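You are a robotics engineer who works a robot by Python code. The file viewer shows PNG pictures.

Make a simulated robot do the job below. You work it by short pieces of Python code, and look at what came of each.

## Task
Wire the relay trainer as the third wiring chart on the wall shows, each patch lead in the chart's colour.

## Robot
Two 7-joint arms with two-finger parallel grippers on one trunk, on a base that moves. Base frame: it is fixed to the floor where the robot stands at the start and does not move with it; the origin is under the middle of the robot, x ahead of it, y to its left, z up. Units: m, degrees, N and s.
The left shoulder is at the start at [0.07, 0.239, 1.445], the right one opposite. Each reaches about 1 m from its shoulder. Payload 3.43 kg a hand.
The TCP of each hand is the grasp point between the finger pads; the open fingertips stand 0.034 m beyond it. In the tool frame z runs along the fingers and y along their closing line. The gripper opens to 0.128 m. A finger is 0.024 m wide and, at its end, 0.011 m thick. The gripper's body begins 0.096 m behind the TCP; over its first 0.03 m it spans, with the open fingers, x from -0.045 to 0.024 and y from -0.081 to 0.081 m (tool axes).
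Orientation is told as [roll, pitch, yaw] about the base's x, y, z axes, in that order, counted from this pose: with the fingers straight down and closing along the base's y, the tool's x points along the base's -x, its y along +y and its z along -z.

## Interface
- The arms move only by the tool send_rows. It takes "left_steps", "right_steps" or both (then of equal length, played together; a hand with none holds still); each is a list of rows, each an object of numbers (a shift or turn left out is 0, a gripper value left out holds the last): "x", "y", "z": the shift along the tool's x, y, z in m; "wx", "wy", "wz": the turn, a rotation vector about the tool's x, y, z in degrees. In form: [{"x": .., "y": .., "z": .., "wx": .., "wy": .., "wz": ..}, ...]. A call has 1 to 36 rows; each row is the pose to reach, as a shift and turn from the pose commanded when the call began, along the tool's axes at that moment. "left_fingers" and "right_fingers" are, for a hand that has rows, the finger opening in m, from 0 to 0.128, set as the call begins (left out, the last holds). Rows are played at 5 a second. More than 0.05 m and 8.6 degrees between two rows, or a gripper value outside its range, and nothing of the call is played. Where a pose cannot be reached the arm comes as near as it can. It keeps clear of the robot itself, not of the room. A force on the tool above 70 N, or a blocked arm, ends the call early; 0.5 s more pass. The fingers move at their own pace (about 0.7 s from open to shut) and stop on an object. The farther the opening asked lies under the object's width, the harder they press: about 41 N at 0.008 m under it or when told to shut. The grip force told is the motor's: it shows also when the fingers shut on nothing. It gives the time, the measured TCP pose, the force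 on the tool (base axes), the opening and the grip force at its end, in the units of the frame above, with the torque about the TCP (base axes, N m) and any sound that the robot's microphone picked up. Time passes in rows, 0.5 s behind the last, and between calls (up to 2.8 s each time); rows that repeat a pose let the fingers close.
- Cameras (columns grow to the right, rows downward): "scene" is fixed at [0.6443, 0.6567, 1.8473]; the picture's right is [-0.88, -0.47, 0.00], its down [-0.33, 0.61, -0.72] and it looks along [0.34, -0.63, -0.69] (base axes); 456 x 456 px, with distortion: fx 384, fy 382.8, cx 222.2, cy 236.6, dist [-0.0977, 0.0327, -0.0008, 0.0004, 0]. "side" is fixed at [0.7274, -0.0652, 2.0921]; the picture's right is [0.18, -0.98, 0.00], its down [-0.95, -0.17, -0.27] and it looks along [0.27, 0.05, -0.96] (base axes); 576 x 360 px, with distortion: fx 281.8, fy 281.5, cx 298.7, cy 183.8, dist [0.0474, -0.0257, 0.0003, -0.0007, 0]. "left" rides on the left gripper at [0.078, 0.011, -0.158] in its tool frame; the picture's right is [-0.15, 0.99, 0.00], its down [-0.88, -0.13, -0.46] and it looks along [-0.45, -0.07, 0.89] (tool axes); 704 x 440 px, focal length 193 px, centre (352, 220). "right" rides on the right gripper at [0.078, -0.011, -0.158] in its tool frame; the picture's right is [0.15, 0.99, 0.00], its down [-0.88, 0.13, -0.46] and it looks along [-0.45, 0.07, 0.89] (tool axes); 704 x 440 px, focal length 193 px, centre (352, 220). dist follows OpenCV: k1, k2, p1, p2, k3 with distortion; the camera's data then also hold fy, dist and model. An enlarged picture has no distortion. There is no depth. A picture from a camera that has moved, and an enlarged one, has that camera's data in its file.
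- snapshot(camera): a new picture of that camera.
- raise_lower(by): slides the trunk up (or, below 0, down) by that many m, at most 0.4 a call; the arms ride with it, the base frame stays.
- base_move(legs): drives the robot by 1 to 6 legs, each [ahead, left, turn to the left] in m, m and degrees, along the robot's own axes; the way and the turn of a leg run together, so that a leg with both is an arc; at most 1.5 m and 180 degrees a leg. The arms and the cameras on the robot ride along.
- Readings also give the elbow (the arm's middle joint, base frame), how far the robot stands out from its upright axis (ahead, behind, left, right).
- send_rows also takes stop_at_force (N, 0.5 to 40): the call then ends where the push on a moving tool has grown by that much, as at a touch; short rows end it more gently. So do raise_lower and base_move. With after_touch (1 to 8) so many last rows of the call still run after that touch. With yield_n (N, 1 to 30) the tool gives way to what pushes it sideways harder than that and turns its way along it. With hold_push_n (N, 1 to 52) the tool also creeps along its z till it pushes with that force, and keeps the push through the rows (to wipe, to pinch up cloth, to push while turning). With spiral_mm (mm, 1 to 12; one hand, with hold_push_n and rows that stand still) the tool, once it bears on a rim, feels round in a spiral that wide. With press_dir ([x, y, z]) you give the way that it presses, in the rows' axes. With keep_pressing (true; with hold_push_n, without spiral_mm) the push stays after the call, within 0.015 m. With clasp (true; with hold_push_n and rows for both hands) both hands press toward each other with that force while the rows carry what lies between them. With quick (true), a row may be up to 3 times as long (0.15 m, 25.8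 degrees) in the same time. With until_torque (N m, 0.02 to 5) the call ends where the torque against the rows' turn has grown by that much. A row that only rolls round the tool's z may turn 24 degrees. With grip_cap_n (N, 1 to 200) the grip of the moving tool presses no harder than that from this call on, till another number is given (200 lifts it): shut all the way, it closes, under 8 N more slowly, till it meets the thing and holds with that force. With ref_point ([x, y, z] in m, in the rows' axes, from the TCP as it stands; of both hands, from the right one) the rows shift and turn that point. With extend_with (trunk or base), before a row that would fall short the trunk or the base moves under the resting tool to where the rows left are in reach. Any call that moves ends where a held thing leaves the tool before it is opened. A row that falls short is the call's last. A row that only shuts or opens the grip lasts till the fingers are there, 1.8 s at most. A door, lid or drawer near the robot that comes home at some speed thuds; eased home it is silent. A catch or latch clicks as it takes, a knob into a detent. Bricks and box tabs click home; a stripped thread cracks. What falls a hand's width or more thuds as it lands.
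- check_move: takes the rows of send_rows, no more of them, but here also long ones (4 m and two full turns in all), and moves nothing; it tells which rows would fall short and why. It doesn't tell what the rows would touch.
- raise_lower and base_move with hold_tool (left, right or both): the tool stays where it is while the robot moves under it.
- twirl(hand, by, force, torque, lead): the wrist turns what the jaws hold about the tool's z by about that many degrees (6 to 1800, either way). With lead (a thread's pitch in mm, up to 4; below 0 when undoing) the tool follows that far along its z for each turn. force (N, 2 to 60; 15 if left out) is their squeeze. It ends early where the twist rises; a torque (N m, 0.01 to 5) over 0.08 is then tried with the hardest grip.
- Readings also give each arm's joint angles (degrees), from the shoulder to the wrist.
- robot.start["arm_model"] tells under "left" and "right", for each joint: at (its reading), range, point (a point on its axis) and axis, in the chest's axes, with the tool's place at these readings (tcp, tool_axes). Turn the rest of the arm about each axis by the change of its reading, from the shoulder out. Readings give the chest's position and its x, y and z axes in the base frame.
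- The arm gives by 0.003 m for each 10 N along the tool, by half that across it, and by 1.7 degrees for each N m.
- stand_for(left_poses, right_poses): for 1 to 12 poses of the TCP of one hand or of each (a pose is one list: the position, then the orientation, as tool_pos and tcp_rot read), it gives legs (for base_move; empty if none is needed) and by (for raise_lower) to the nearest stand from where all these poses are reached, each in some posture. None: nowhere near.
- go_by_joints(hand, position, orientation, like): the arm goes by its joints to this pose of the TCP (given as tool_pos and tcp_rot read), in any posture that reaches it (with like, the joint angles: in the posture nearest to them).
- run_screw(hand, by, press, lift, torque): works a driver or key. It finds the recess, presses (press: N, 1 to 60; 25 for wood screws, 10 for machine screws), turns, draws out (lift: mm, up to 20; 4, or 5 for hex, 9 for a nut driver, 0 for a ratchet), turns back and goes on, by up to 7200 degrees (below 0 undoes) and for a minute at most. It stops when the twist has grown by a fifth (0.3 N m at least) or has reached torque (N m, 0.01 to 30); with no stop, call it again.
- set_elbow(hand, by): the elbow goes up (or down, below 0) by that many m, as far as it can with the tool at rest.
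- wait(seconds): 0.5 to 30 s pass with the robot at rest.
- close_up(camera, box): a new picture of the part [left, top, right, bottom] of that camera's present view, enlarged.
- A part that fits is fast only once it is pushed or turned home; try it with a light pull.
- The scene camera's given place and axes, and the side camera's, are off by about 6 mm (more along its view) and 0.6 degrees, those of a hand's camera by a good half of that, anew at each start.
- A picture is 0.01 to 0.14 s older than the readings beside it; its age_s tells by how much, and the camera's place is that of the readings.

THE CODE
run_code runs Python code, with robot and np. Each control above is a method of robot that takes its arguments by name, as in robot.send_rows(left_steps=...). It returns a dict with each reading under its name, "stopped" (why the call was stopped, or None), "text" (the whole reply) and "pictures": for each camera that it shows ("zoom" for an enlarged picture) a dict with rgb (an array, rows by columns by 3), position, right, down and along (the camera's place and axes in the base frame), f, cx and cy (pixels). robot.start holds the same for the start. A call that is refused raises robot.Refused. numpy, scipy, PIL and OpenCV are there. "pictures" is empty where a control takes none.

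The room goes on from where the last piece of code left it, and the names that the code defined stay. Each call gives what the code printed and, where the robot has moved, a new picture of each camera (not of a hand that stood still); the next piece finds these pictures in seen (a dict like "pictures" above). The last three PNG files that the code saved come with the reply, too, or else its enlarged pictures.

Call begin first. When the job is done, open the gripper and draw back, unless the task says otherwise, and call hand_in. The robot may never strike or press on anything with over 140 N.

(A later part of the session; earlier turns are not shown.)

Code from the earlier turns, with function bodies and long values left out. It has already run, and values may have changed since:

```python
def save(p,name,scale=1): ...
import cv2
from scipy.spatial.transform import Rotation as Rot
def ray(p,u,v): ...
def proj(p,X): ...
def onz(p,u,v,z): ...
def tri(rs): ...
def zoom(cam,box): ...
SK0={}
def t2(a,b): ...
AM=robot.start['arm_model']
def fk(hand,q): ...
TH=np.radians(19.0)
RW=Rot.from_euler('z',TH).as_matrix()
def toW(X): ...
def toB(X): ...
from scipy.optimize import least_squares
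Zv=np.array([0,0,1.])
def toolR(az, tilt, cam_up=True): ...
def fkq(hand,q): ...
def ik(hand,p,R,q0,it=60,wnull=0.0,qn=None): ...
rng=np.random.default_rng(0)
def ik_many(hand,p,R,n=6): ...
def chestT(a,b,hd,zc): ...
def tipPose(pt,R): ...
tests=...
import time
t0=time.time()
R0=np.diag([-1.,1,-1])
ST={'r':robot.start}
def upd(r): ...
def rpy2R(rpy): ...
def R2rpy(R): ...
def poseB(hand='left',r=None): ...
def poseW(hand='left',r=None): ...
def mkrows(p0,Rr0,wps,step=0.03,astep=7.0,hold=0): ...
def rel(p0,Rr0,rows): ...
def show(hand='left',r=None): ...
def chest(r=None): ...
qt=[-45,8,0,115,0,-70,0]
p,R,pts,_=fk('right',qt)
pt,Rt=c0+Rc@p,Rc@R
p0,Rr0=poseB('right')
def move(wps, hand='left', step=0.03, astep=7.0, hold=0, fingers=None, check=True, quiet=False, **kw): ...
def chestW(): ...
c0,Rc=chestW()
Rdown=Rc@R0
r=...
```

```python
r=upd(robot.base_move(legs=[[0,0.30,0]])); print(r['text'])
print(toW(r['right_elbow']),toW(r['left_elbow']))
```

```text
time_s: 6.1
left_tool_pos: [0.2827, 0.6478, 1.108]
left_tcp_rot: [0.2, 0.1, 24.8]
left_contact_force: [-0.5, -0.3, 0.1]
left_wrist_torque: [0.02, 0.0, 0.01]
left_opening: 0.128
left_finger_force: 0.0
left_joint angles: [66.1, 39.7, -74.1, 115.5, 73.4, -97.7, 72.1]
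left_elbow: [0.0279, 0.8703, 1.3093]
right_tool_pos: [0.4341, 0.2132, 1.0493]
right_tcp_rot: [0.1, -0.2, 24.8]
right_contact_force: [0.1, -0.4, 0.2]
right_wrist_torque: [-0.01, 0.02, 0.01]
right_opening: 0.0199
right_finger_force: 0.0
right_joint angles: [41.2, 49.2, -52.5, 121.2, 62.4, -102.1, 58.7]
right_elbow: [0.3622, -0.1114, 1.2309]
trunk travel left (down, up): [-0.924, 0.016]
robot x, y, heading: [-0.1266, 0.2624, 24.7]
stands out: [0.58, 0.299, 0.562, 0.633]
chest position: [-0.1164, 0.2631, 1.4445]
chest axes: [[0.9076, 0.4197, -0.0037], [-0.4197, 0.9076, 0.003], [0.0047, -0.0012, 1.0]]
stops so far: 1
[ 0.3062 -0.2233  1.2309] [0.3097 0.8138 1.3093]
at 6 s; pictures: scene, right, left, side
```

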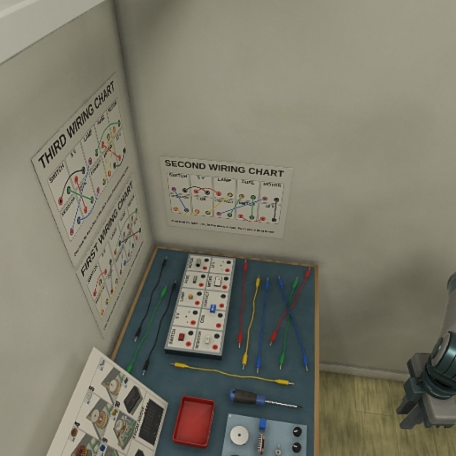

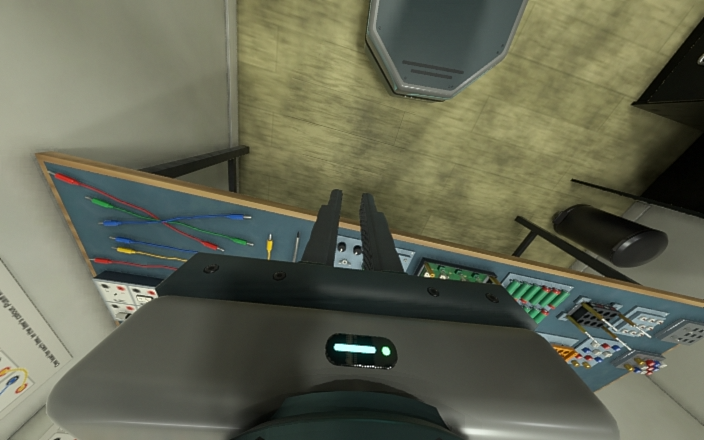

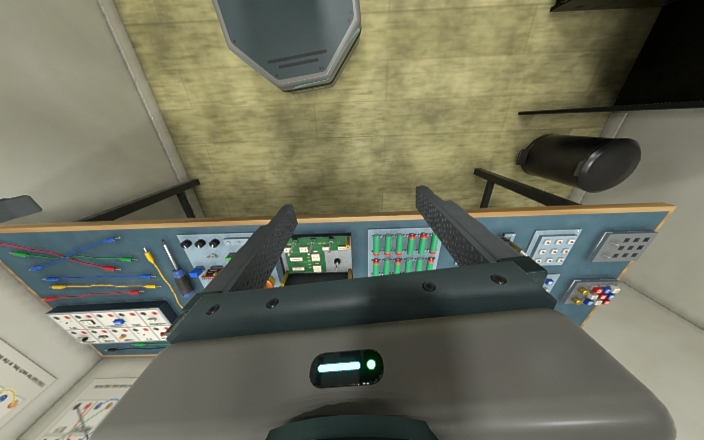

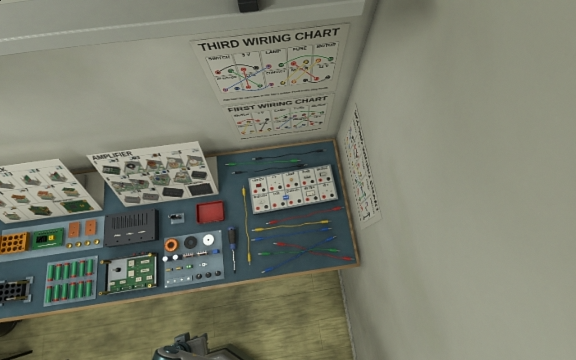

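```python
def goq(hand,q):
    c0,Rc=chest(); p,R,_,_=fk(hand,q)
    r=upd(robot.go_by_joints(hand=hand,position=[float(x) for x in c0+Rc@p],orientation=[float(x) for x in R2rpy(Rc@R)],like=[float(x) for x in q])); show(hand); return r
r=goq('right',[-40,5,0,110,0,-70,0]); print(r['text'])
```

```text
right t 10.5 W [0.1253 0.0179 0.7149] z [ 0.008 -0.061 -0.998] F [-0.1  0.1  0. ] open 0.0199 0.0 q [-40.1, 6.1, -0.4, 110.0, 1.0, -69.7, 0.7] elb [-0.181 -0.011  1.099] stop: None
time_s: 10.5
left_tool_pos: [0.2809, 0.6519, 1.1064]
left_tcp_rot: [0.0, 0.0, 24.9]
left_contact_force: [0.1, 0.2, 0.9]
left_wrist_torque: [-0.01, -0.01, -0.01]
left_opening: 0.128
left_finger_force: 0.1
left_joint angles: [66.0, 39.6, -74.2, 115.0, 73.4, -97.6, 71.7]
left_elbow: [0.0279, 0.8703, 1.3093]
right_tool_pos: [0.1126, 0.0577, 0.7149]
right_tcp_rot: [-3.5, 0.1, 27.9]
right_contact_force: [-0.1, 0.1, 0.0]
right_wrist_torque: [-0.01, -0.02, -0.03]
right_opening: 0.0199
right_finger_force: 0.0
right_joint angles: [-40.1, 6.1, -0.4, 110.0, 1.0, -69.7, 0.7]
right_elbow: [-0.1674, -0.0692, 1.0986]
trunk travel left (down, up): [-0.924, 0.016]
robot x, y, heading: [-0.1267, 0.2628, 24.7]
stands out: [0.58, 0.299, 0.566, 0.348]
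chest position: [-0.1215, 0.2667, 1.4445]
chest axes: [[0.9076, 0.4199, -0.0017], [-0.4199, 0.9076, -0.0004], [0.0013, 0.0011, 1.0]]
stops so far: 1
at 10 s; pictures: scene, right, left, side
```

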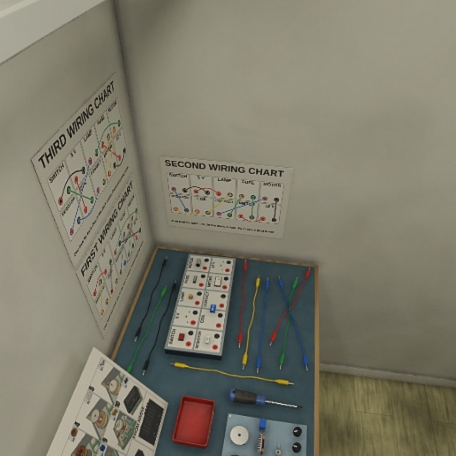

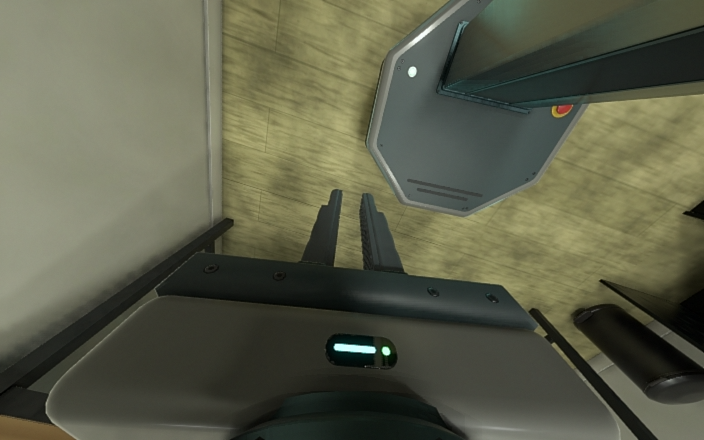

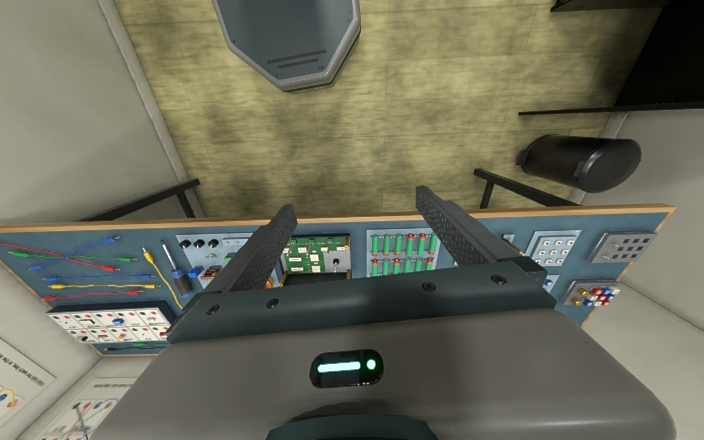

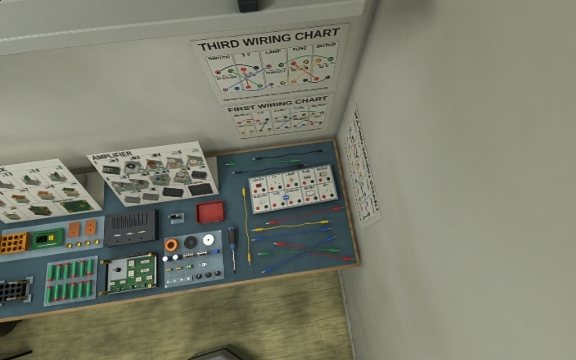

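```python
def baseW():
    x,y,h=ST['r']['robot x, y, heading']; p=toW([x,y,0]); return p[0],p[1],h-np.degrees(TH)
def drive(a,b,hd,**kw):
    a0,b0,h0=baseW(); legs=[]
    if abs(hd-h0)>0.7: legs.append([0,0,float(hd-h0)])
    else: hd=h0
    d=Rot.from_euler('z',-hd,degrees=True).apply([a-a0,b-b0,0]); legs.append([float(d[0]),float(d[1]),0])
    r=upd(robot.base_move(legs=legs,**kw)); print('base',np.round(baseW(),3),r['stopped']); return r
r=drive(0.30,-0.08,-10); show(); show('right')
```

```text
base [  0.289  -0.081 -10.   ] None
left t 14.8 W [0.8435 0.0027 1.108 ] z [-0.004 -0.001 -1.   ] F [-0.3  0.1  0.3] open 0.128 0.1 q [66.0, 39.6, -74.2, 114.9, 73.4, -97.6, 71.7] elb [0.763 0.333 1.309] stop: None
right t 14.8 W [ 0.3659 -0.3865  0.7132] z [-0.01  -0.058 -0.998] F [-0.8 -0.2 -0.8] open 0.0199 0.0 q [-40.1, 6.1, -0.4, 109.9, 0.9, -69.8, 0.8] elb [ 0.064 -0.329  1.096] stop: None
at 15 s; pictures: scene, right, left, side
```

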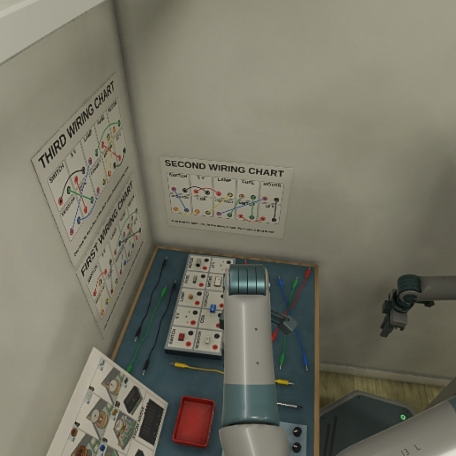

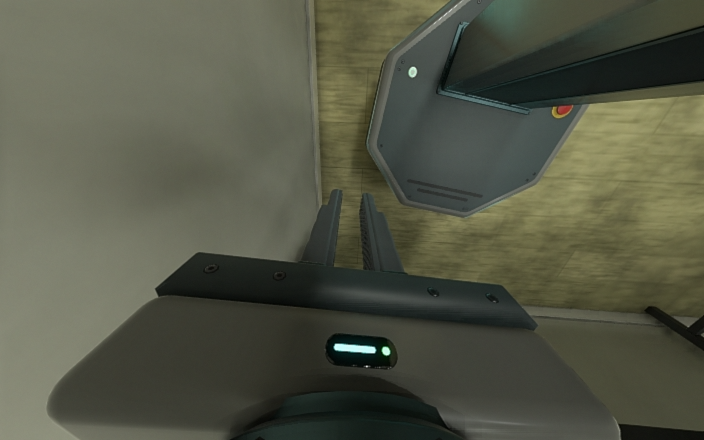

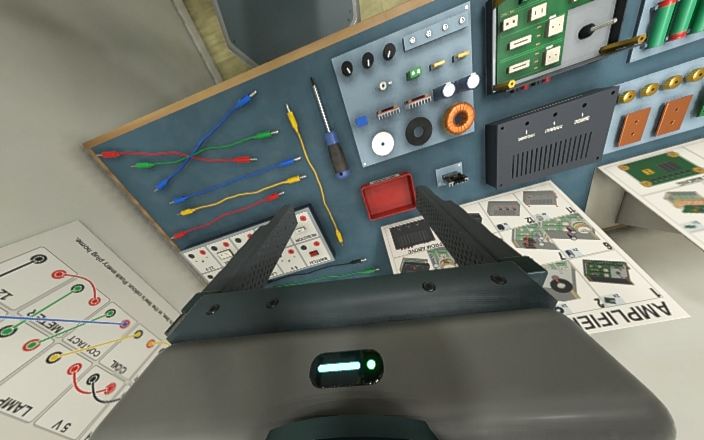

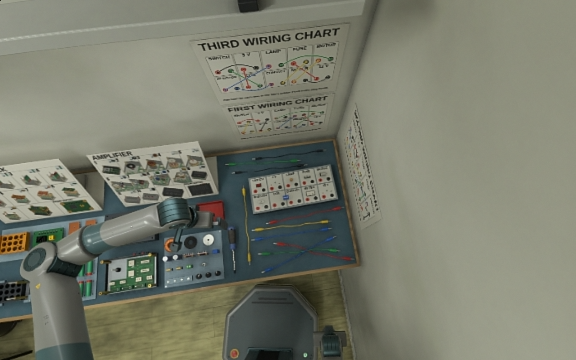

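```python
r=move([([0.82,-0.15,1.12],toolR(0,10,False))])
r=drive(0.41,-0.13,-10)
r=upd(robot.raise_lower(by=-0.06)); show(); show('right'); print(r['text'])
```

```text
left t 17.2 W [ 0.8189 -0.1483  1.1185] z [ 0.172  0.001 -0.985] F [-0.1  0.6  0.2] open 0.128 0.0 q [70.1, 19.7, -80.8, 112.8, 63.4, -100.8, 98.5] elb [0.807 0.187 1.31 ] stop: None
base [ 0.411 -0.13  -9.9  ] None
left t 20.7 W [ 0.9395 -0.1933  1.0586] z [ 0.172  0.004 -0.985] F [0.3 0.4 0. ] open 0.128 0.1 q [70.1, 19.7, -80.8, 112.8, 63.5, -100.8, 98.5] elb [0.926 0.14  1.25 ] stop: None
right t 20.7 W [ 0.4861 -0.4339  0.6543] z [-0.007 -0.061 -0.998] F [ 0.8 -0.2  0.3] open 0.0199 0.0 q [-40.1, 6.1, -0.4, 109.9, 0.9, -69.6, 0.7] elb [ 0.185 -0.379  1.039] stop: None
time_s: 20.7
left_tool_pos: [0.9512, 0.1231, 1.0586]
left_tcp_rot: [0.2, -9.9, 19.1]
left_contact_force: [0.1, 0.5, 0.0]
left_wrist_torque: [0.0, 0.01, 0.0]
left_opening: 0.128
left_finger_force: 0.1
left_joint angles: [70.1, 19.7, -80.8, 112.8, 63.5, -100.8, 98.5]
left_elbow: [0.83, 0.434, 1.2495]
right_tool_pos: [0.6009, -0.252, 0.6543]
right_tcp_rot: [-3.5, 0.0, 12.2]
right_contact_force: [0.8, 0.1, 0.3]
right_wrist_torque: [0.0, 0.0, 0.0]
right_opening: 0.0199
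right_finger_force: 0.0
right_joint angles: [-40.1, 6.1, -0.4, 109.9, 0.9, -69.6, 0.7]
right_elbow: [0.298, -0.2986, 1.0388]
trunk travel left (down, up): [-0.865, 0.075]
robot x, y, heading: [0.431, 0.0115, 9.1]
stands out: [0.563, 0.299, 0.419, 0.349]
chest position: [0.4322, 0.0129, 1.385]
chest axes: [[0.9875, 0.1575, -0.0018], [-0.1575, 0.9875, 0.0003], [0.0018, 0.0, 1.0]]
stops so far: 1
at 21 s; pictures: scene, right, left, side
```

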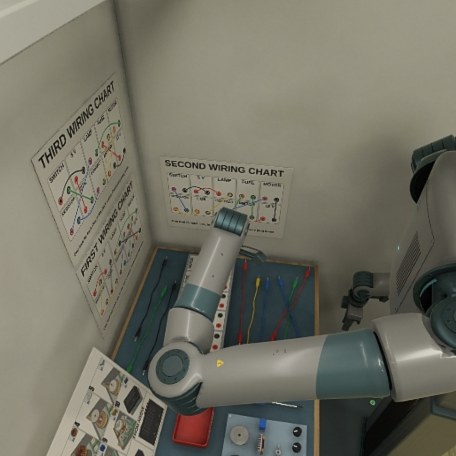

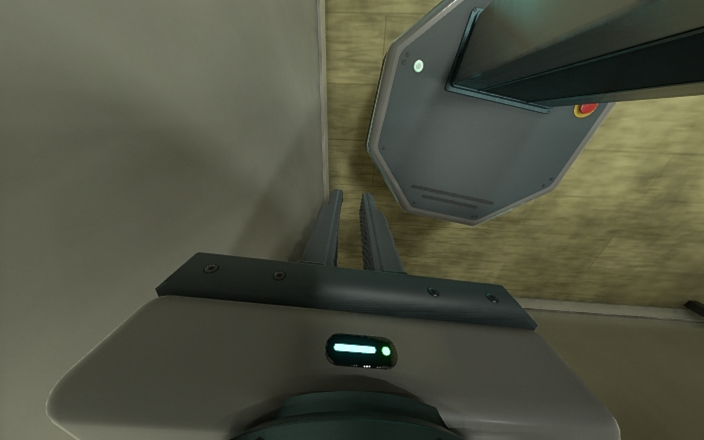

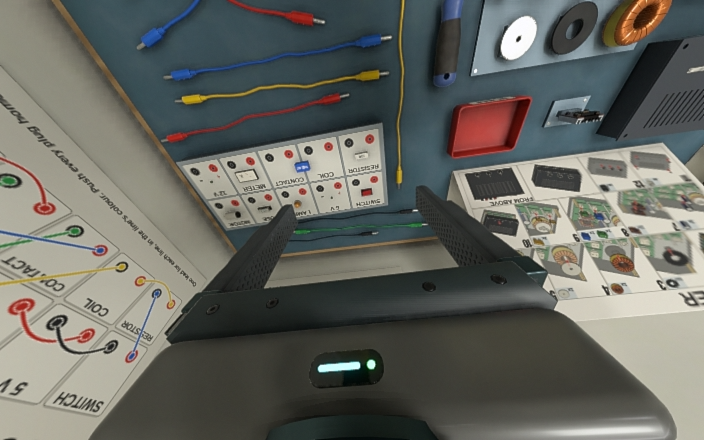

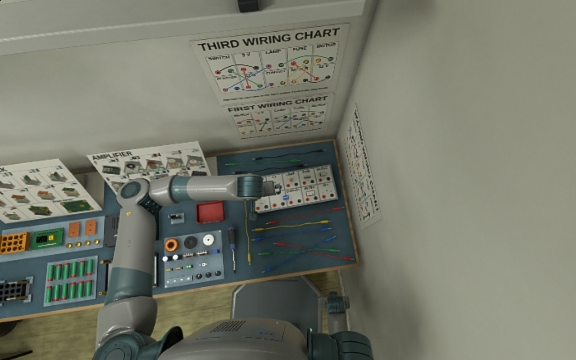

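```python
r=move([([0.95,-0.30,0.97],toolR(0,20,False))],hold=2)
def picW(p):
    q=dict(p)
    for k in ('position','right','down','along'): q[k]=RW.T@np.array(p[k],float)
    return q
def snap(cam='left'): return picW(robot.snapshot(camera=cam)['pictures'][cam])
def zoomW(cam,box): return picW(zoom(cam,box))
SIZE={'left':(704,440),'right':(704,440),'side':(576,360),'scene':(456,456)}
def zoomAt(cam,full,X,k=6):
    W,H=SIZE[cam]; u,v=proj(full,X); w,h=W/k/2,H/k/2
    u=min(max(u,w),W-w); v=min(max(v,h),H-h)
    return zoomW(cam,[u-w,v-h,u+w,v+h])
SK={k:toW(v) for k,v in SK0.items()}
f=snap()
z=zoomAt('left',f,(SK['B4']+SK['T5'])/2,2.2); save(z,'a.png',1.5)
z=zoomAt('left',f,SK['B4'],6); save(z,'b.png',1.5); print(proj(z,SK['B4'])*1.5,z['f'],z['cx'],z['cy'])
```

```text
left t 22.4 W [ 0.9506 -0.3006  0.9688] z [ 0.344  0.001 -0.939] F [-0.1  0.3  0.2] open 0.128 0.1 q [65.2, 5.5, -90.4, 96.8, 45.3, -94.0, 100.6] elb [0.905 0.037 1.206] stop: None
[528.1893 329.878 ] 1159.1 400.6 707.2
at 22 s; pictures: scene, left, side, a.png, b.png
```

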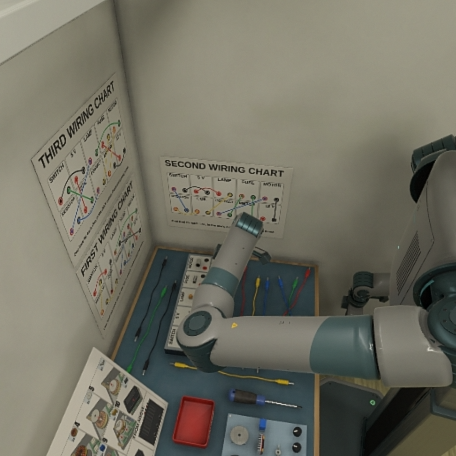

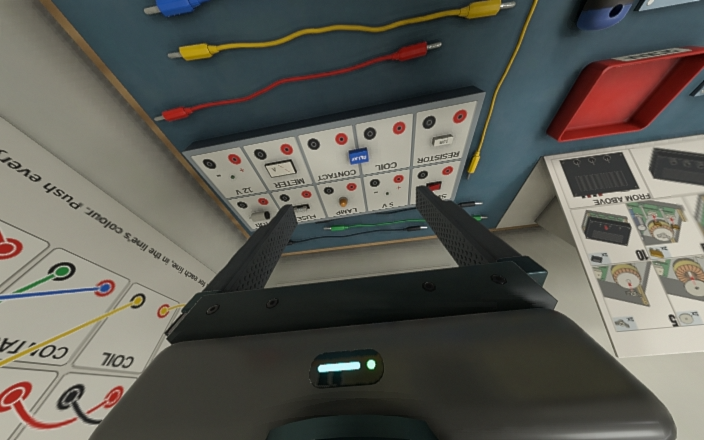

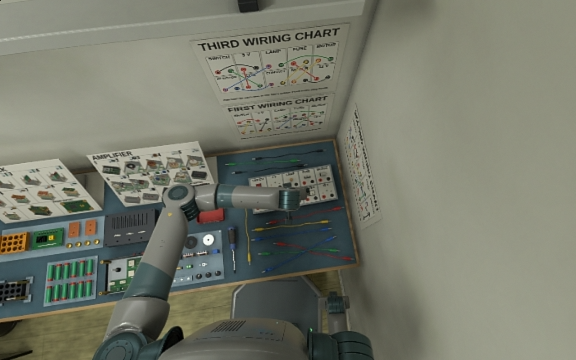

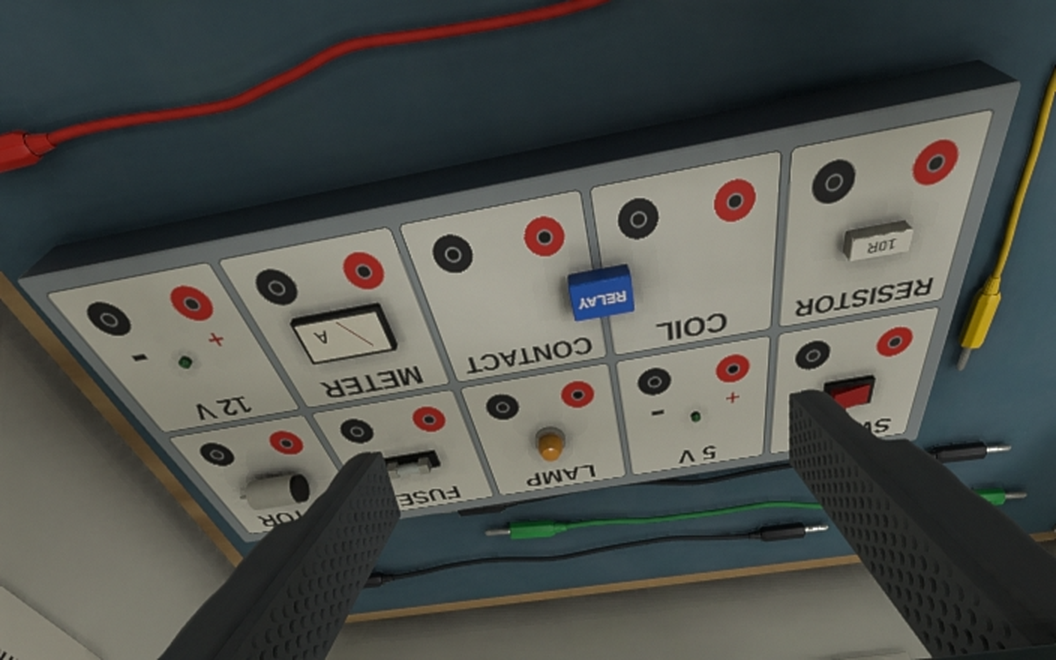

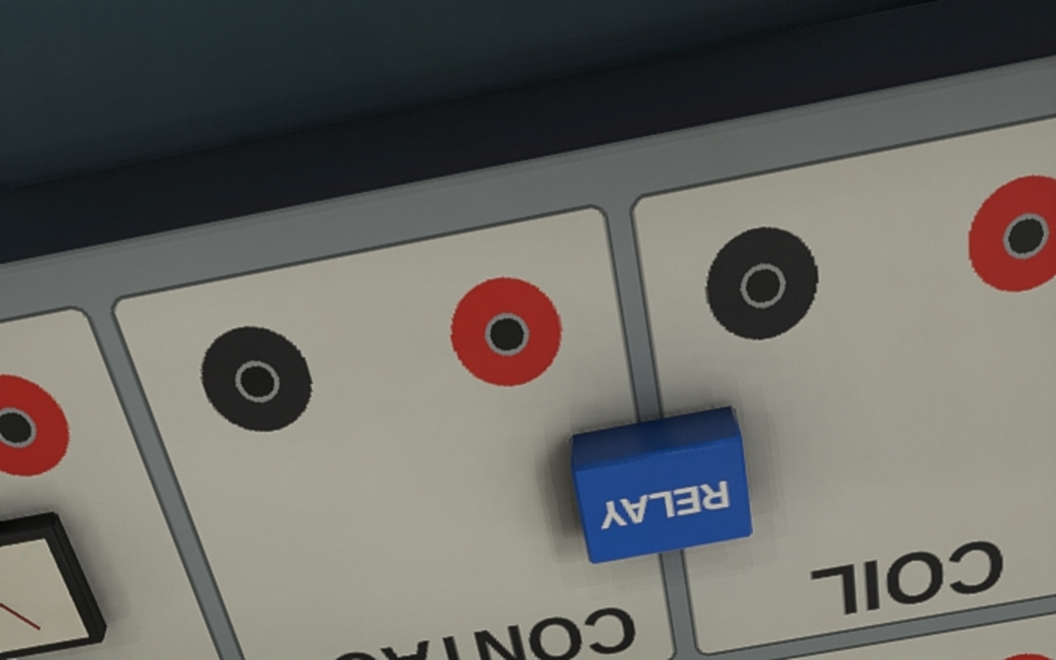

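```python
from scipy import ndimage as ndi
def projN(p,X):
    d=np.asarray(X,float)-p['position']; z=d@p['along']
    return np.stack([p['cx']+p['f']*(d@p['right'])/z,p['cy']+p['f']*(d@p['down'])/z],-1)
def rect(p,c,half=(0.02,0.02),res=0.0002):
    # top view about c: up = +a, right = -b
    na,nb=int(2*half[0]/res),int(2*half[1]/res)
    A=c[0]+half[0]-(np.arange(na)+.5)*res; B=c[1]+half[1]-(np.arange(nb)+.5)*res
    G=np.stack(np.broadcast_arrays(A[:,None],B[None,:],np.full((1,1),c[2])),-1)
    uv=projN(p,G).astype(np.float32)-0.5
    return cv2.remap(p['rgb'].astype(np.uint8),uv[...,0],uv[...,1],cv2.INTER_LINEAR),G
def findSock(z,c):
    im,G=rect(z,c); g=cv2.GaussianBlur(im[...,1].astype(np.float32),(0,0),1.0)
    hi=np.percentile(g,70); lo=np.percentile(g,4)
    if hi-lo<35: return None
    m=ndi.binary_fill_holes(g<(hi+lo)/2); m=ndi.binary_opening(m,iterations=5)
    L,n=ndi.label(m); best=None
    for i in range(1,n+1):
        k=L==i; ar=k.sum()*0.04
        if not 170<ar<235: continue
        P=G[k]; ce=P.mean(0); rr=np.linalg.norm(P-ce,axis=1).max()
        if rr>np.sqrt(ar/np.pi)*1e-3*1.07: continue
        if best is None or np.linalg.norm(ce-c)<np.linalg.norm(best-c): best=ce
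    return best
OBS=[]
def collect(keys=None,k=3.5):
    f=snap(); got={}
    todo=[s for s in (keys or SK) if 5<proj(f,SK[s])[0]<699 and 5<proj(f,SK[s])[1]<300]
    while todo:
        z=zoomAt('left',f,SK[todo[0]],k); first=todo[0]
        for s in list(todo):
            u,v=proj(z,SK[s])
            if s==first or (60<u<644 and 60<v<380):
                ce=findSock(z,SK[s]); todo.remove(s)
                if ce is not None: got[s]=projN(f,ce)
    OBS.append((f,got,ST['r'])); print(len(got),'sockets'); return got
collect()
for P,R in (([0.93,-0.22,0.93],toolR(0,40,False)),([0.96,-0.38,0.93],toolR(-15,40,False)),([0.98,-0.33,0.95],toolR(-40,20,False)),([0.98,-0.30,0.95],toolR(30,15,False))):
    move([(P,R)],hold=2); collect()
```

```text
20 sockets
left t 23.6 W [ 0.9296 -0.2193  0.9307] z [ 0.644 -0.005 -0.765] F [ 0.5 -0.7  1.5] open 0.128 0.0 q [60.4, 12.8, -104.1, 112.2, 18.6, -100.4, 114.0] elb [0.892 0.095 1.168] stop: None
20 sockets
left t 25.5 W [ 0.9609 -0.379   0.9292] z [ 0.621 -0.162 -0.767] F [ 0.7 -0.1 -0.5] open 0.128 0.1 q [64.0, -2.5, -103.4, 90.1, 23.4, -84.0, 99.3] elb [ 0.886 -0.02   1.193] stop: None
19 sockets
left t 27.6 W [ 0.9794 -0.3318  0.9493] z [ 0.264 -0.218 -0.94 ] F [-0.2  0.8  0. ] open 0.128 0.0 q [73.1, 7.5, -100.9, 91.6, 54.2, -67.9, 62.8] elb [0.929 0.047 1.251] stop: None
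18 sockets
left t 30.2 W [ 0.98   -0.3011  0.9492] z [ 0.218  0.127 -0.968] F [-0.  -0.4 -0.5] open 0.128 0.0 q [67.0, 1.6, -90.5, 82.4, 54.8, -93.6, 121.6] elb [0.908 0.008 1.215] stop: None
19 sockets
at 30 s; pictures: scene, left, side, 071_zoom.png, 072_zoom.png, 073_zoom.png
```

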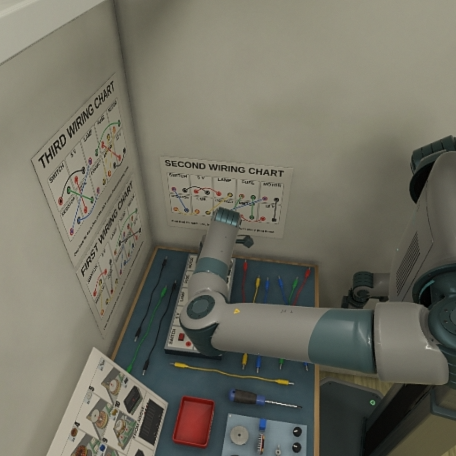

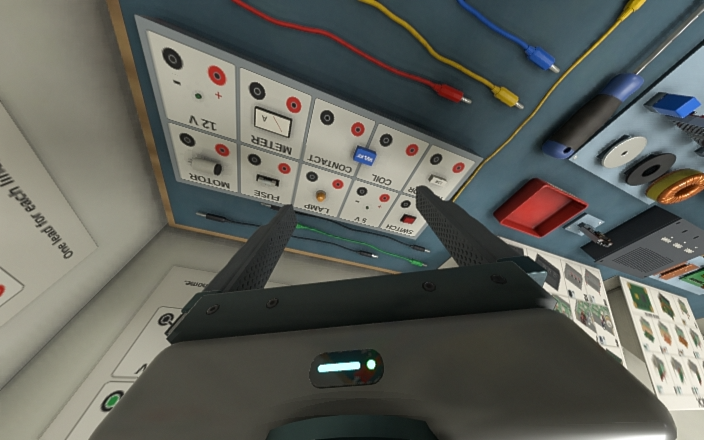

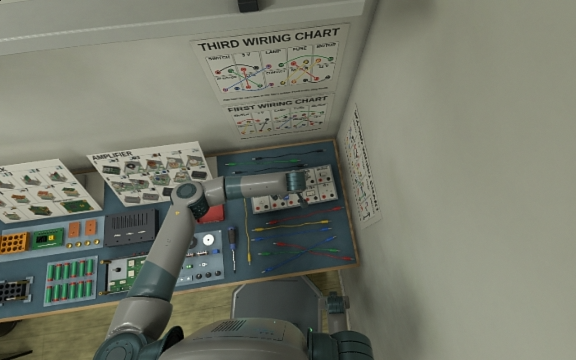

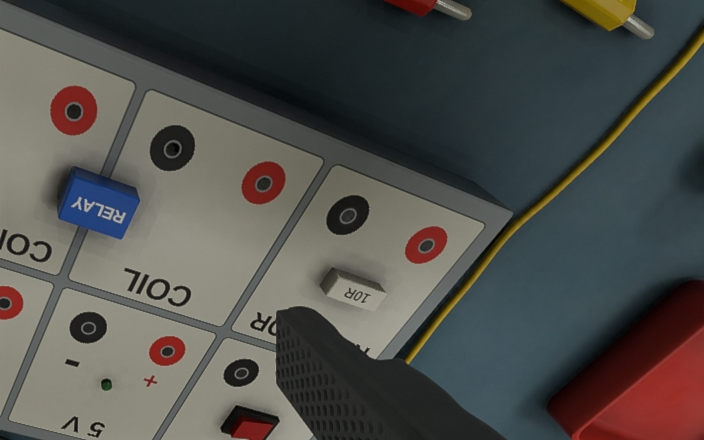

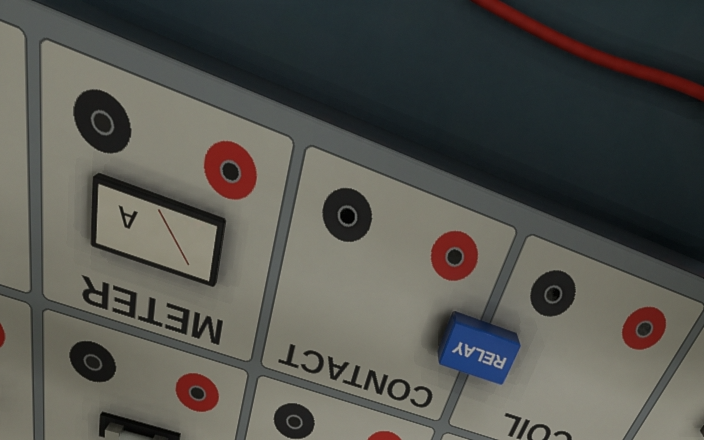

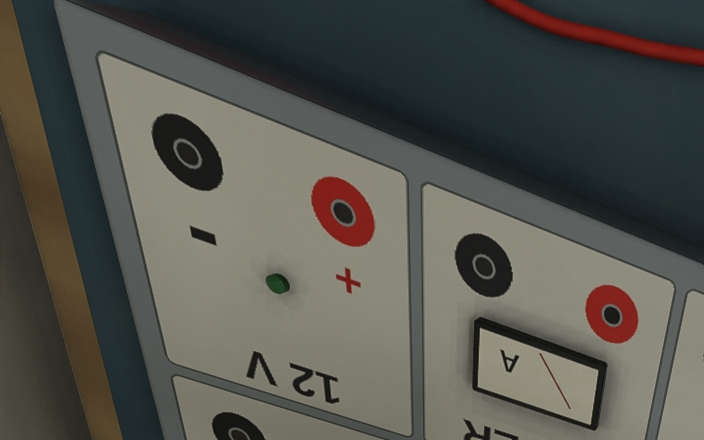

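```python
def camM(p): return np.column_stack([p['right'],p['down'],p['along']])
def corr(p,d):
    q=dict(p); M=camM(p); U,_,Vt=np.linalg.svd(M); M=U@Vt
    q['position']=p['position']+M@d[:3]; M2=M@Rot.from_rotvec(d[3:6]).as_matrix()
    q['right'],q['down'],q['along']=M2.T; return q
def boardPts(b):
    out={}; c,s=np.cos(b[3]),np.sin(b[3])
    for i in range(10):
        for nm,da in (('T',b[5]/2),('B',-b[5]/2)):
            db=(4.5-i)*b[4]; out[nm+str(i)]=np.array([b[0]+c*da-s*db,b[1]+s*da+c*db,b[2]])
    return out
def resid(x,obs):
    P=boardPts(x[6:12]); e=[]
    for f,got,_ in obs:
        q=corr(f,x[:6])
        for s,uv in got.items(): e+=list(projN(q,P[s])-uv)
    return np.r_[e,x[:3]/0.004*0.3,x[3:6]/0.006*0.3]
x0=np.r_[np.zeros(6),0.978,-0.323,0.838,0.03,0.038,0.08]
sol=least_squares(resid,x0,args=(OBS,),x_scale=0.001); print(sol.x*1000,np.std(sol.fun))
# per view: free camera pose vs. the common one
for f,got,rr in OBS:
    P=boardPts(sol.x[6:12]); q0=corr(f,sol.x[:6])
    s2=least_squares(lambda d:np.concatenate([projN(corr(q0,d),P[s])-uv for s,uv in got.items()]),np.zeros(6),x_scale=0.001)
    print(s2.x[:3]*1000,np.degrees(s2.x[3:]),np.std(s2.fun))
    p,R=poseW('left',rr); print('   mount',R.T@(f['position']-p),(R.T@camM(f)).T.ravel())
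```

```text
[  -2.9118   -1.6624    0.9299   -2.1274    3.7166   -3.9809  977.8465 -326.6728  836.8889   32.6461   37.7551   79.6986] 0.337923884194443
[ 0.5234  0.4841 -0.4339] [0.0345 0.0756 0.1089] 0.017399877918958875
   mount [ 0.0757  0.01   -0.157 ] [-0.1447  0.9895  0.0029 -0.8814 -0.1275 -0.4548 -0.4497 -0.0683  0.8906]
[-0.5376  1.1358 -0.682 ] [0.1694 0.0375 0.0511] 0.02376999644183243
   mount [ 0.0775  0.0111 -0.1572] [-0.147   0.9891 -0.0018 -0.88   -0.1316 -0.4565 -0.4517 -0.0656  0.8897]
[-0.6799  0.5481  0.4385] [0.1458 0.07   0.0201] 0.028936871670235603
   mount [ 0.0762  0.012  -0.1583] [-0.1457  0.9893 -0.0041 -0.8806 -0.1315 -0.4551 -0.4508 -0.0627  0.8905]
[-0.0973  0.0554  0.195 ] [ 0.0637  0.0882 -0.0529] 0.026143544966627717
   mount [ 0.0763  0.0122 -0.1584] [-0.1478  0.989   0.0019 -0.8816 -0.1308 -0.4537 -0.4485 -0.0687  0.8912]
[0.0175 0.2158 0.6506] [ 0.1311  0.005  -0.0648] 0.023962464899454434
   mount [ 0.077   0.0111 -0.1589] [-0.1456  0.9894  0.001  -0.8804 -0.1291 -0.4562 -0.4513 -0.0674  0.8899]
at 30 s; pictures: none, as the robot has not moved
```

```python
SK=boardPts(sol.x[6:12])
def settle(t=0.5):
    return upd(robot.wait(seconds=t))
a=robot.snapshot(camera='left'); print(a.keys(),a['text'])
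for i in range(2):
    settle(); f=snap(); p,R=poseW(); print(p,R2rpy(R),'mount',R.T@(f['position']-p))
p0,Rr0=poseW()
wps=[([0.93,-0.33,0.98],toolR(180,0,True)),([0.90,-0.36,0.98],toolR(-135,20,True)),([0.92,-0.38,0.97],toolR(-90,45,True))]
print(robot.check_move(left_steps=rel(p0,Rr0,mkrows(p0,Rr0,wps,0.05,8)))['text'])
r=move(wps,hold=2); settle(); collect()
f=snap(); 
z=zoomW('left',[230,170,347,243]); save(z,'a.png',1.2); z=zoomW('left',[370,150,487,223]); save(z,'b.png',1.2)
```

```text
dict_keys(['stopped', 'text', 'taken', 'pictures']) taken
[ 0.9799 -0.3008  0.949 ] [  0.1 -14.7  29.8] mount [ 0.0769  0.0112 -0.1589]
[ 0.98   -0.3009  0.949 ] [  0.1 -14.7  29.8] mount [ 0.0769  0.0114 -0.1589]
every row is in reach
left t 35.9 W [ 0.9207 -0.3782  0.9713] z [-0.001 -0.706 -0.708] F [ 0.1 -0.3  1. ] open 0.128 0.1 q [40.9, 11.9, -61.8, 97.5, 53.5, -61.8, 164.9] elb [0.818 0.105 1.074] stop: None
10 sockets
at 36 s; pictures: scene, left, side, a.png, b.png
```

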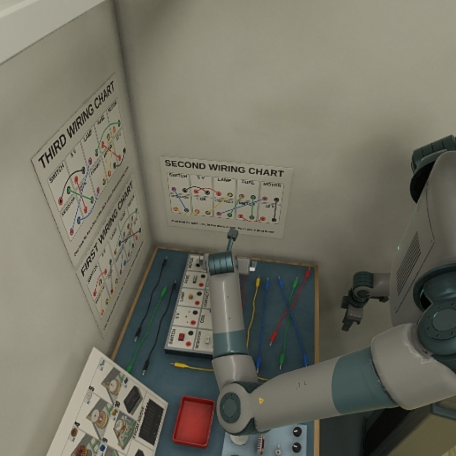

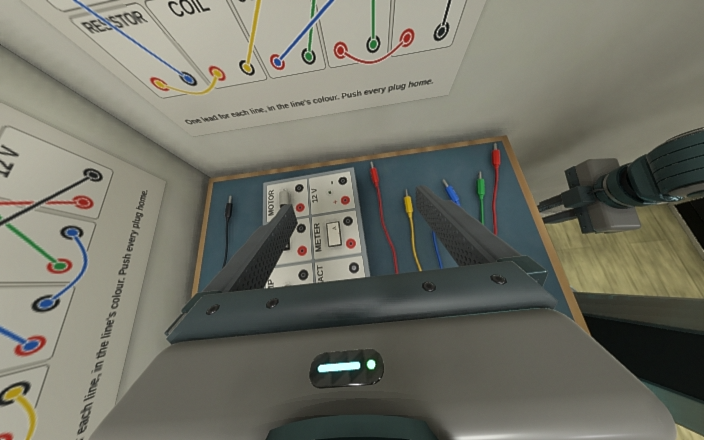

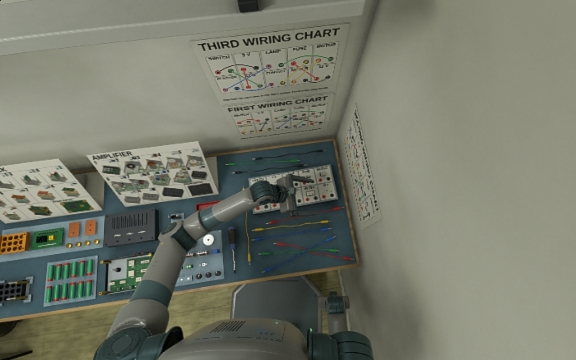

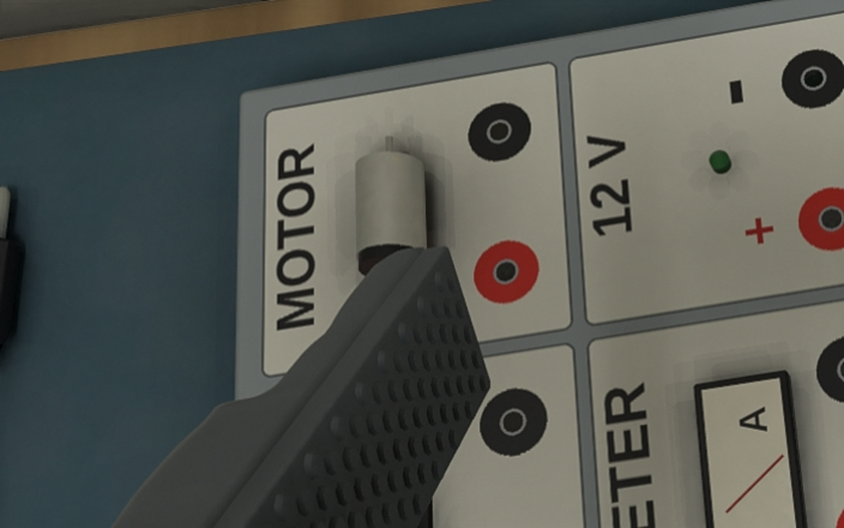

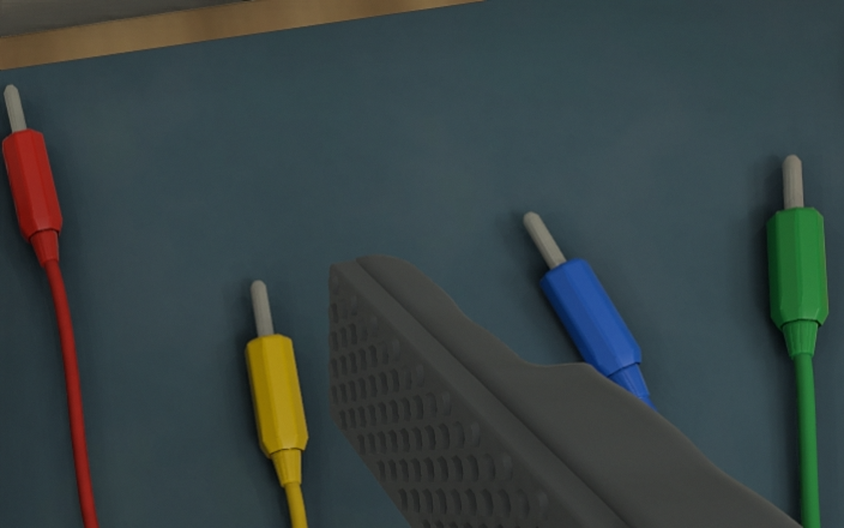

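```python
sol=least_squares(resid,sol.x,args=(OBS,),x_scale=0.001); print(sol.x*1000,np.std(sol.fun))
def family(p,R,c0,Rc,n=40,hand='left'):
    out=[]
    for q in ik_many(hand,Rc.T@(p-c0),Rc.T@R,n):
        pts=fk(hand,q)[2]; out.append((c0+Rc@pts[3],q))
    out.sort(key=lambda t:t[0][2]); return out
def summ(nm,pt,R,c0,Rc):
    F=[x for x in family(*tipPose(pt,R),c0,Rc) if x[1][5]<0]
    print(nm,len(F))
    for e,q in ([F[0],F[len(F)//2],F[-1]] if F else []): print('    ',e.round(2),q.round(0))
for st in ((0.41,-0.13,-10,1.455),(0.33,-0.15,0,1.455)):
    c0,Rc=chestT(*st); print(st)
    summ('pickR',[0.88,-0.50,0.803],toolR(-88,45),c0,Rc)
    summ('pickRn',[0.70,-0.45,0.803],toolR(-95,45),c0,Rc)
    summ('pickL',[0.86,-0.22,0.803],toolR(92,45),c0,Rc)
    summ('pickLn',[0.73,-0.16,0.803],toolR(88,45),c0,Rc)
    summ('pickNear',[0.73,-0.35,0.803],toolR(180,45),c0,Rc)
    summ('insT6',[1.02,-0.38,0.86],toolR(-20,45,False),c0,Rc)
    summ('insB0',[0.93,-0.15,0.86],toolR(-20,45,False),c0,Rc)
```

```text
[  -3.2234   -4.0888    1.4637   -6.038     1.7846   -0.8389  977.3709 -326.9837  835.3934   28.1401   37.7053   79.618 ] 0.40111857372019716
(0.41, -0.13, -10, 1.455)
pickR 36
     [ 0.66 -0.07  1.09] [ 21. -16. -35.  53.  37. -48. 123.]
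     [ 0.72 -0.03  1.1 ] [ 31.  -8. -64.  53.  53. -37. 140.]
     [ 0.84 -0.08  1.23] [  60.  -12. -134.   53.  -27.   -1.  -67.]
pickRn 32
     [0.55 0.03 1.03] [  4.  -4. -51.  83.  30. -53. 136.]
     [ 0.46 -0.06  1.06] [ -9. -20. -25.  83.  21. -64. 109.]
     [ 0.85 -0.08  1.24] [  62.  -12. -144.   83.  -18.  -26.  -76.]
pickL 0
pickLn 19
     [ 0.77 -0.05  1.14] [  42.   -9. -109.   67.   56. -112.   11.]
     [ 0.79 -0.07  1.17] [  48.  -11. -118.   67.   66. -106.   15.]
     [ 0.81 -0.13  1.23] [  59.  -20. -140.   67.   89.  -88.   19.]
pickNear 29
     [ 0.73 -0.12  1.15] [ 37. -20. -50.  27.  53. -96.  48.]
     [ 0.74 -0.11  1.16] [ 38. -19. -58.  27.  62. -94.  49.]
     [ 0.79 -0.13  1.21] [  54.  -20. -130.   27.  139.  -75.   46.]
insT6 36
     [ 0.64 -0.05  1.07] [ 17. -14. -40.  70. -26. -55.  41.]
     [ 0.68 -0.02  1.08] [ 23.  -8. -52.  70. -20. -59.  51.]
     [ 0.87 -0.07  1.28] [  68.  -11. -134.   70.   23.  -58.  120.]
insB0 35
     [0.48 0.11 1.03] [ -9.   4. -26. 108. -14. -56.  20.]
     [0.56 0.19 1.04] [  0.  17. -43. 108. -16. -61.  42.]
     [0.79 0.23 1.15] [ 39.  30. -99. 108. -11. -73.  93.]
(0.33, -0.15, 0, 1.455)
pickR 0
pickRn 28
     [ 0.5  -0.01  1.05] [ 11. -11. -48.  70.  39. -57. 121.]
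     [0.57 0.03 1.07] [ 23.  -4. -70.  70.  50. -45. 137.]
     [ 0.75 -0.05  1.25] [  63.  -16. -144.   70.  -41.   -9.  -56.]
pickL 0
pickLn 23
     [ 0.65 -0.05  1.14] [  40.  -15.  -99.   52.   37. -111.  -12.]
     [ 0.68 -0.07  1.18] [  48.  -18. -118.   52.   60. -103.   -4.]
     [ 0.69 -0.08  1.2 ] [  52.  -20. -126.   52.   69.  -99.   -2.]
pickNear 0
insT6 34
     [ 0.62 -0.08  1.13] [ 31. -20. -46.  47. -18. -43.  41.]
     [ 0.62 -0.08  1.13] [ 31. -20. -47.  47. -18. -44.  42.]
     [ 0.74 -0.06  1.25] [  61.  -17. -125.   46.   25.  -41.   97.]
insB0 35
     [0.45 0.06 1.03] [  3.  -2. -25.  95.  -5. -54.   6.]
     [ 0.42 -0.06  1.05] [ -2. -20.  -4.  95.  -4. -52. -22.]
     [0.76 0.18 1.26] [  64.   16. -125.   95.    1.  -58.  110.]
at 36 s; pictures: none, as the robot has not moved
```

```python
for st in ((0.41,-0.14,-28,1.42),):
    c0,Rc=chestT(*st); print(st)
    summ('pickR',[0.88,-0.50,0.803],toolR(-88,45),c0,Rc)
    summ('pickRn',[0.70,-0.45,0.803],toolR(-95,45),c0,Rc)
    summ('pickRback',[1.114,-0.37,0.803],toolR(-90,45),c0,Rc)
    summ('pickL',[0.86,-0.22,0.803],toolR(92,45),c0,Rc)
    summ('pickLn',[0.73,-0.16,0.803],toolR(88,45),c0,Rc)
    summ('pickNear',[0.73,-0.35,0.803],toolR(180,45),c0,Rc)
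    summ('pickDL',[0.78,-0.25,0.803],toolR(135,45),c0,Rc)
    summ('insT6',[1.02,-0.38,0.86],toolR(-20,45,False),c0,Rc)
    summ('insT9',[1.02,-0.5,0.86],toolR(-25,45,False),c0,Rc)
    summ('insB0',[0.93,-0.15,0.86],toolR(-20,45,False),c0,Rc)
    summ('farV',[1.18,-0.3,0.803],toolR(0,10,False),c0,Rc)
```

```text
(0.41, -0.14, -28, 1.42)
pickR 37
     [ 0.66 -0.05  1.01] [ 11.  -4. -22.  80.  31. -58. 134.]
     [ 0.59 -0.13  1.03] [  8. -20.   1.  80.  20. -67. 114.]
     [ 0.94 -0.14  1.27] [  73.    4. -144.   80.  -28.  -23.  -51.]
pickRn 33
     [0.54 0.02 0.99] [ -8.  -2. -31. 100.  24. -60. 136.]
     [0.77 0.07 1.04] [  22.   20.  -77.  100.   18.  -42. -169.]
     [ 0.92 -0.14  1.24] [  68.    2. -144.  101.  -19.  -43.  -71.]
pickRback 23
     [ 0.81 -0.06  1.07] [ 31.   3.   4.  50.  45. -68. 100.]
     [ 0.8  -0.15  1.11] [ 39. -13.  49.  50.   8. -78.  80.]
     [ 0.97 -0.04  1.26] [  71.   18. -144.   50. -139.  -26.   51.]
pickL 20
     [ 0.87 -0.1   1.14] [  49.    5.  -95.   64.   61. -111.    8.]
     [ 0.88 -0.12  1.16] [  54.    5. -103.   64.   69. -107.   10.]
     [ 0.89 -0.21  1.26] [  71.   -7. -144.   64.  107.  -80.   11.]
pickLn 23
     [ 0.86 -0.07  1.12] [  46.    9. -104.   88.   66. -112.   29.]
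     [ 0.87 -0.07  1.12] [  47.    9. -106.   88.   67. -111.   30.]
     [ 0.89 -0.21  1.25] [  70.   -7. -144.   88.   98.  -75.   34.]
pickNear 27
     [ 0.73 -0.08  1.03] [  21.   -2.  -29.   68.   48. -112.   63.]
     [ 0.83 -0.04  1.08] [ 34.  10. -62.  68.  79. -92.  73.]
     [ 0.93 -0.14  1.26] [  71.    3. -138.   68.  152.  -49.   53.]
pickDL 29
     [ 0.84 -0.07  1.1 ] [  40.    7.  -72.   62.   69. -112.   38.]
     [ 0.86 -0.07  1.12] [  45.    9.  -82.   62.   78. -106.   40.]
     [ 0.91 -0.16  1.25] [  69.   -0. -137.   62.  127.  -74.   33.]
insT6 31
     [ 0.64 -0.05  1.01] [  9.  -5. -24.  92. -26. -65.  36.]
     [0.78 0.02 1.04] [ 24.  13. -54.  92. -13. -75.  65.]
     [ 0.96 -0.06  1.24] [  67.   15. -120.   93.   15.  -74.  120.]
insT9 38
     [ 0.68 -0.13  1.04] [ 20. -12. -29.  74. -28. -61.  40.]
     [ 0.63 -0.16  1.05] [ 16. -20. -16.  74. -34. -55.  29.]
     [ 0.91 -0.19  1.29] [  75.   -3. -134.   74.   29.  -59.  125.]
insB0 35
     [0.48 0.12 1.01] [-21.   3.  -8. 123. -13. -59.  19.]
     [0.64 0.23 1.04] [-10.  29. -35. 123. -19. -69.  56.]
     [0.97 0.07 1.25] [  67.   32. -142.  123.   -5.  -89.  138.]
farV 36
     [ 0.85 -0.13  1.13] [ 44.  -2.  -3.  40.  -5. -75.  33.]
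     [ 0.91 -0.07  1.17] [ 51.  11. -54.  40.  38. -70.  52.]
     [ 0.95 -0.12  1.29] [  75.    8. -143.   40.  116.  -40.   60.]
at 36 s; pictures: none, as the robot has not moved
```

```python
r=move([([0.90,-0.15,1.02],toolR(-90,15,True)@Rot.from_euler('z',50,degrees=True).as_matrix())])
r=drive(0.41,-0.125,-28)
r=upd(robot.raise_lower(by=0.035)); show(); show('right'); print(r['chest position'],r['stands out'])
```

```text
left t 39.6 W [ 0.8997 -0.1512  1.0218] z [-0.003 -0.266 -0.964] F [-0.4 -0.4 -0.2] open 0.128 0.1 q [55.3, 32.3, -69.3, 121.0, 65.1, -89.3, 130.1] elb [0.868 0.243 1.176] stop: None
base [  0.411  -0.125 -27.5  ] None
left t 42.8 W [ 0.8678 -0.2965  1.0579] z [-0.084 -0.252 -0.964] F [-0.2 -0.2 -0.1] open 0.128 0.1 q [55.5, 32.3, -69.3, 121.0, 65.3, -89.2, 130.2] elb [0.958 0.086 1.212] stop: None
right t 42.8 W [ 0.3865 -0.4373  0.6893] z [-0.029 -0.056 -0.998] F [-0.8  0.1  0.2] open 0.0199 0.1 q [-40.1, 6.1, -0.5, 109.8, 0.8, -69.7, 0.9] elb [ 0.119 -0.287  1.072] stop: None
[0.4298, 0.0166, 1.4184] [0.556, 0.299, 0.521, 0.348]
at 43 s; pictures: scene, right, left, side
```

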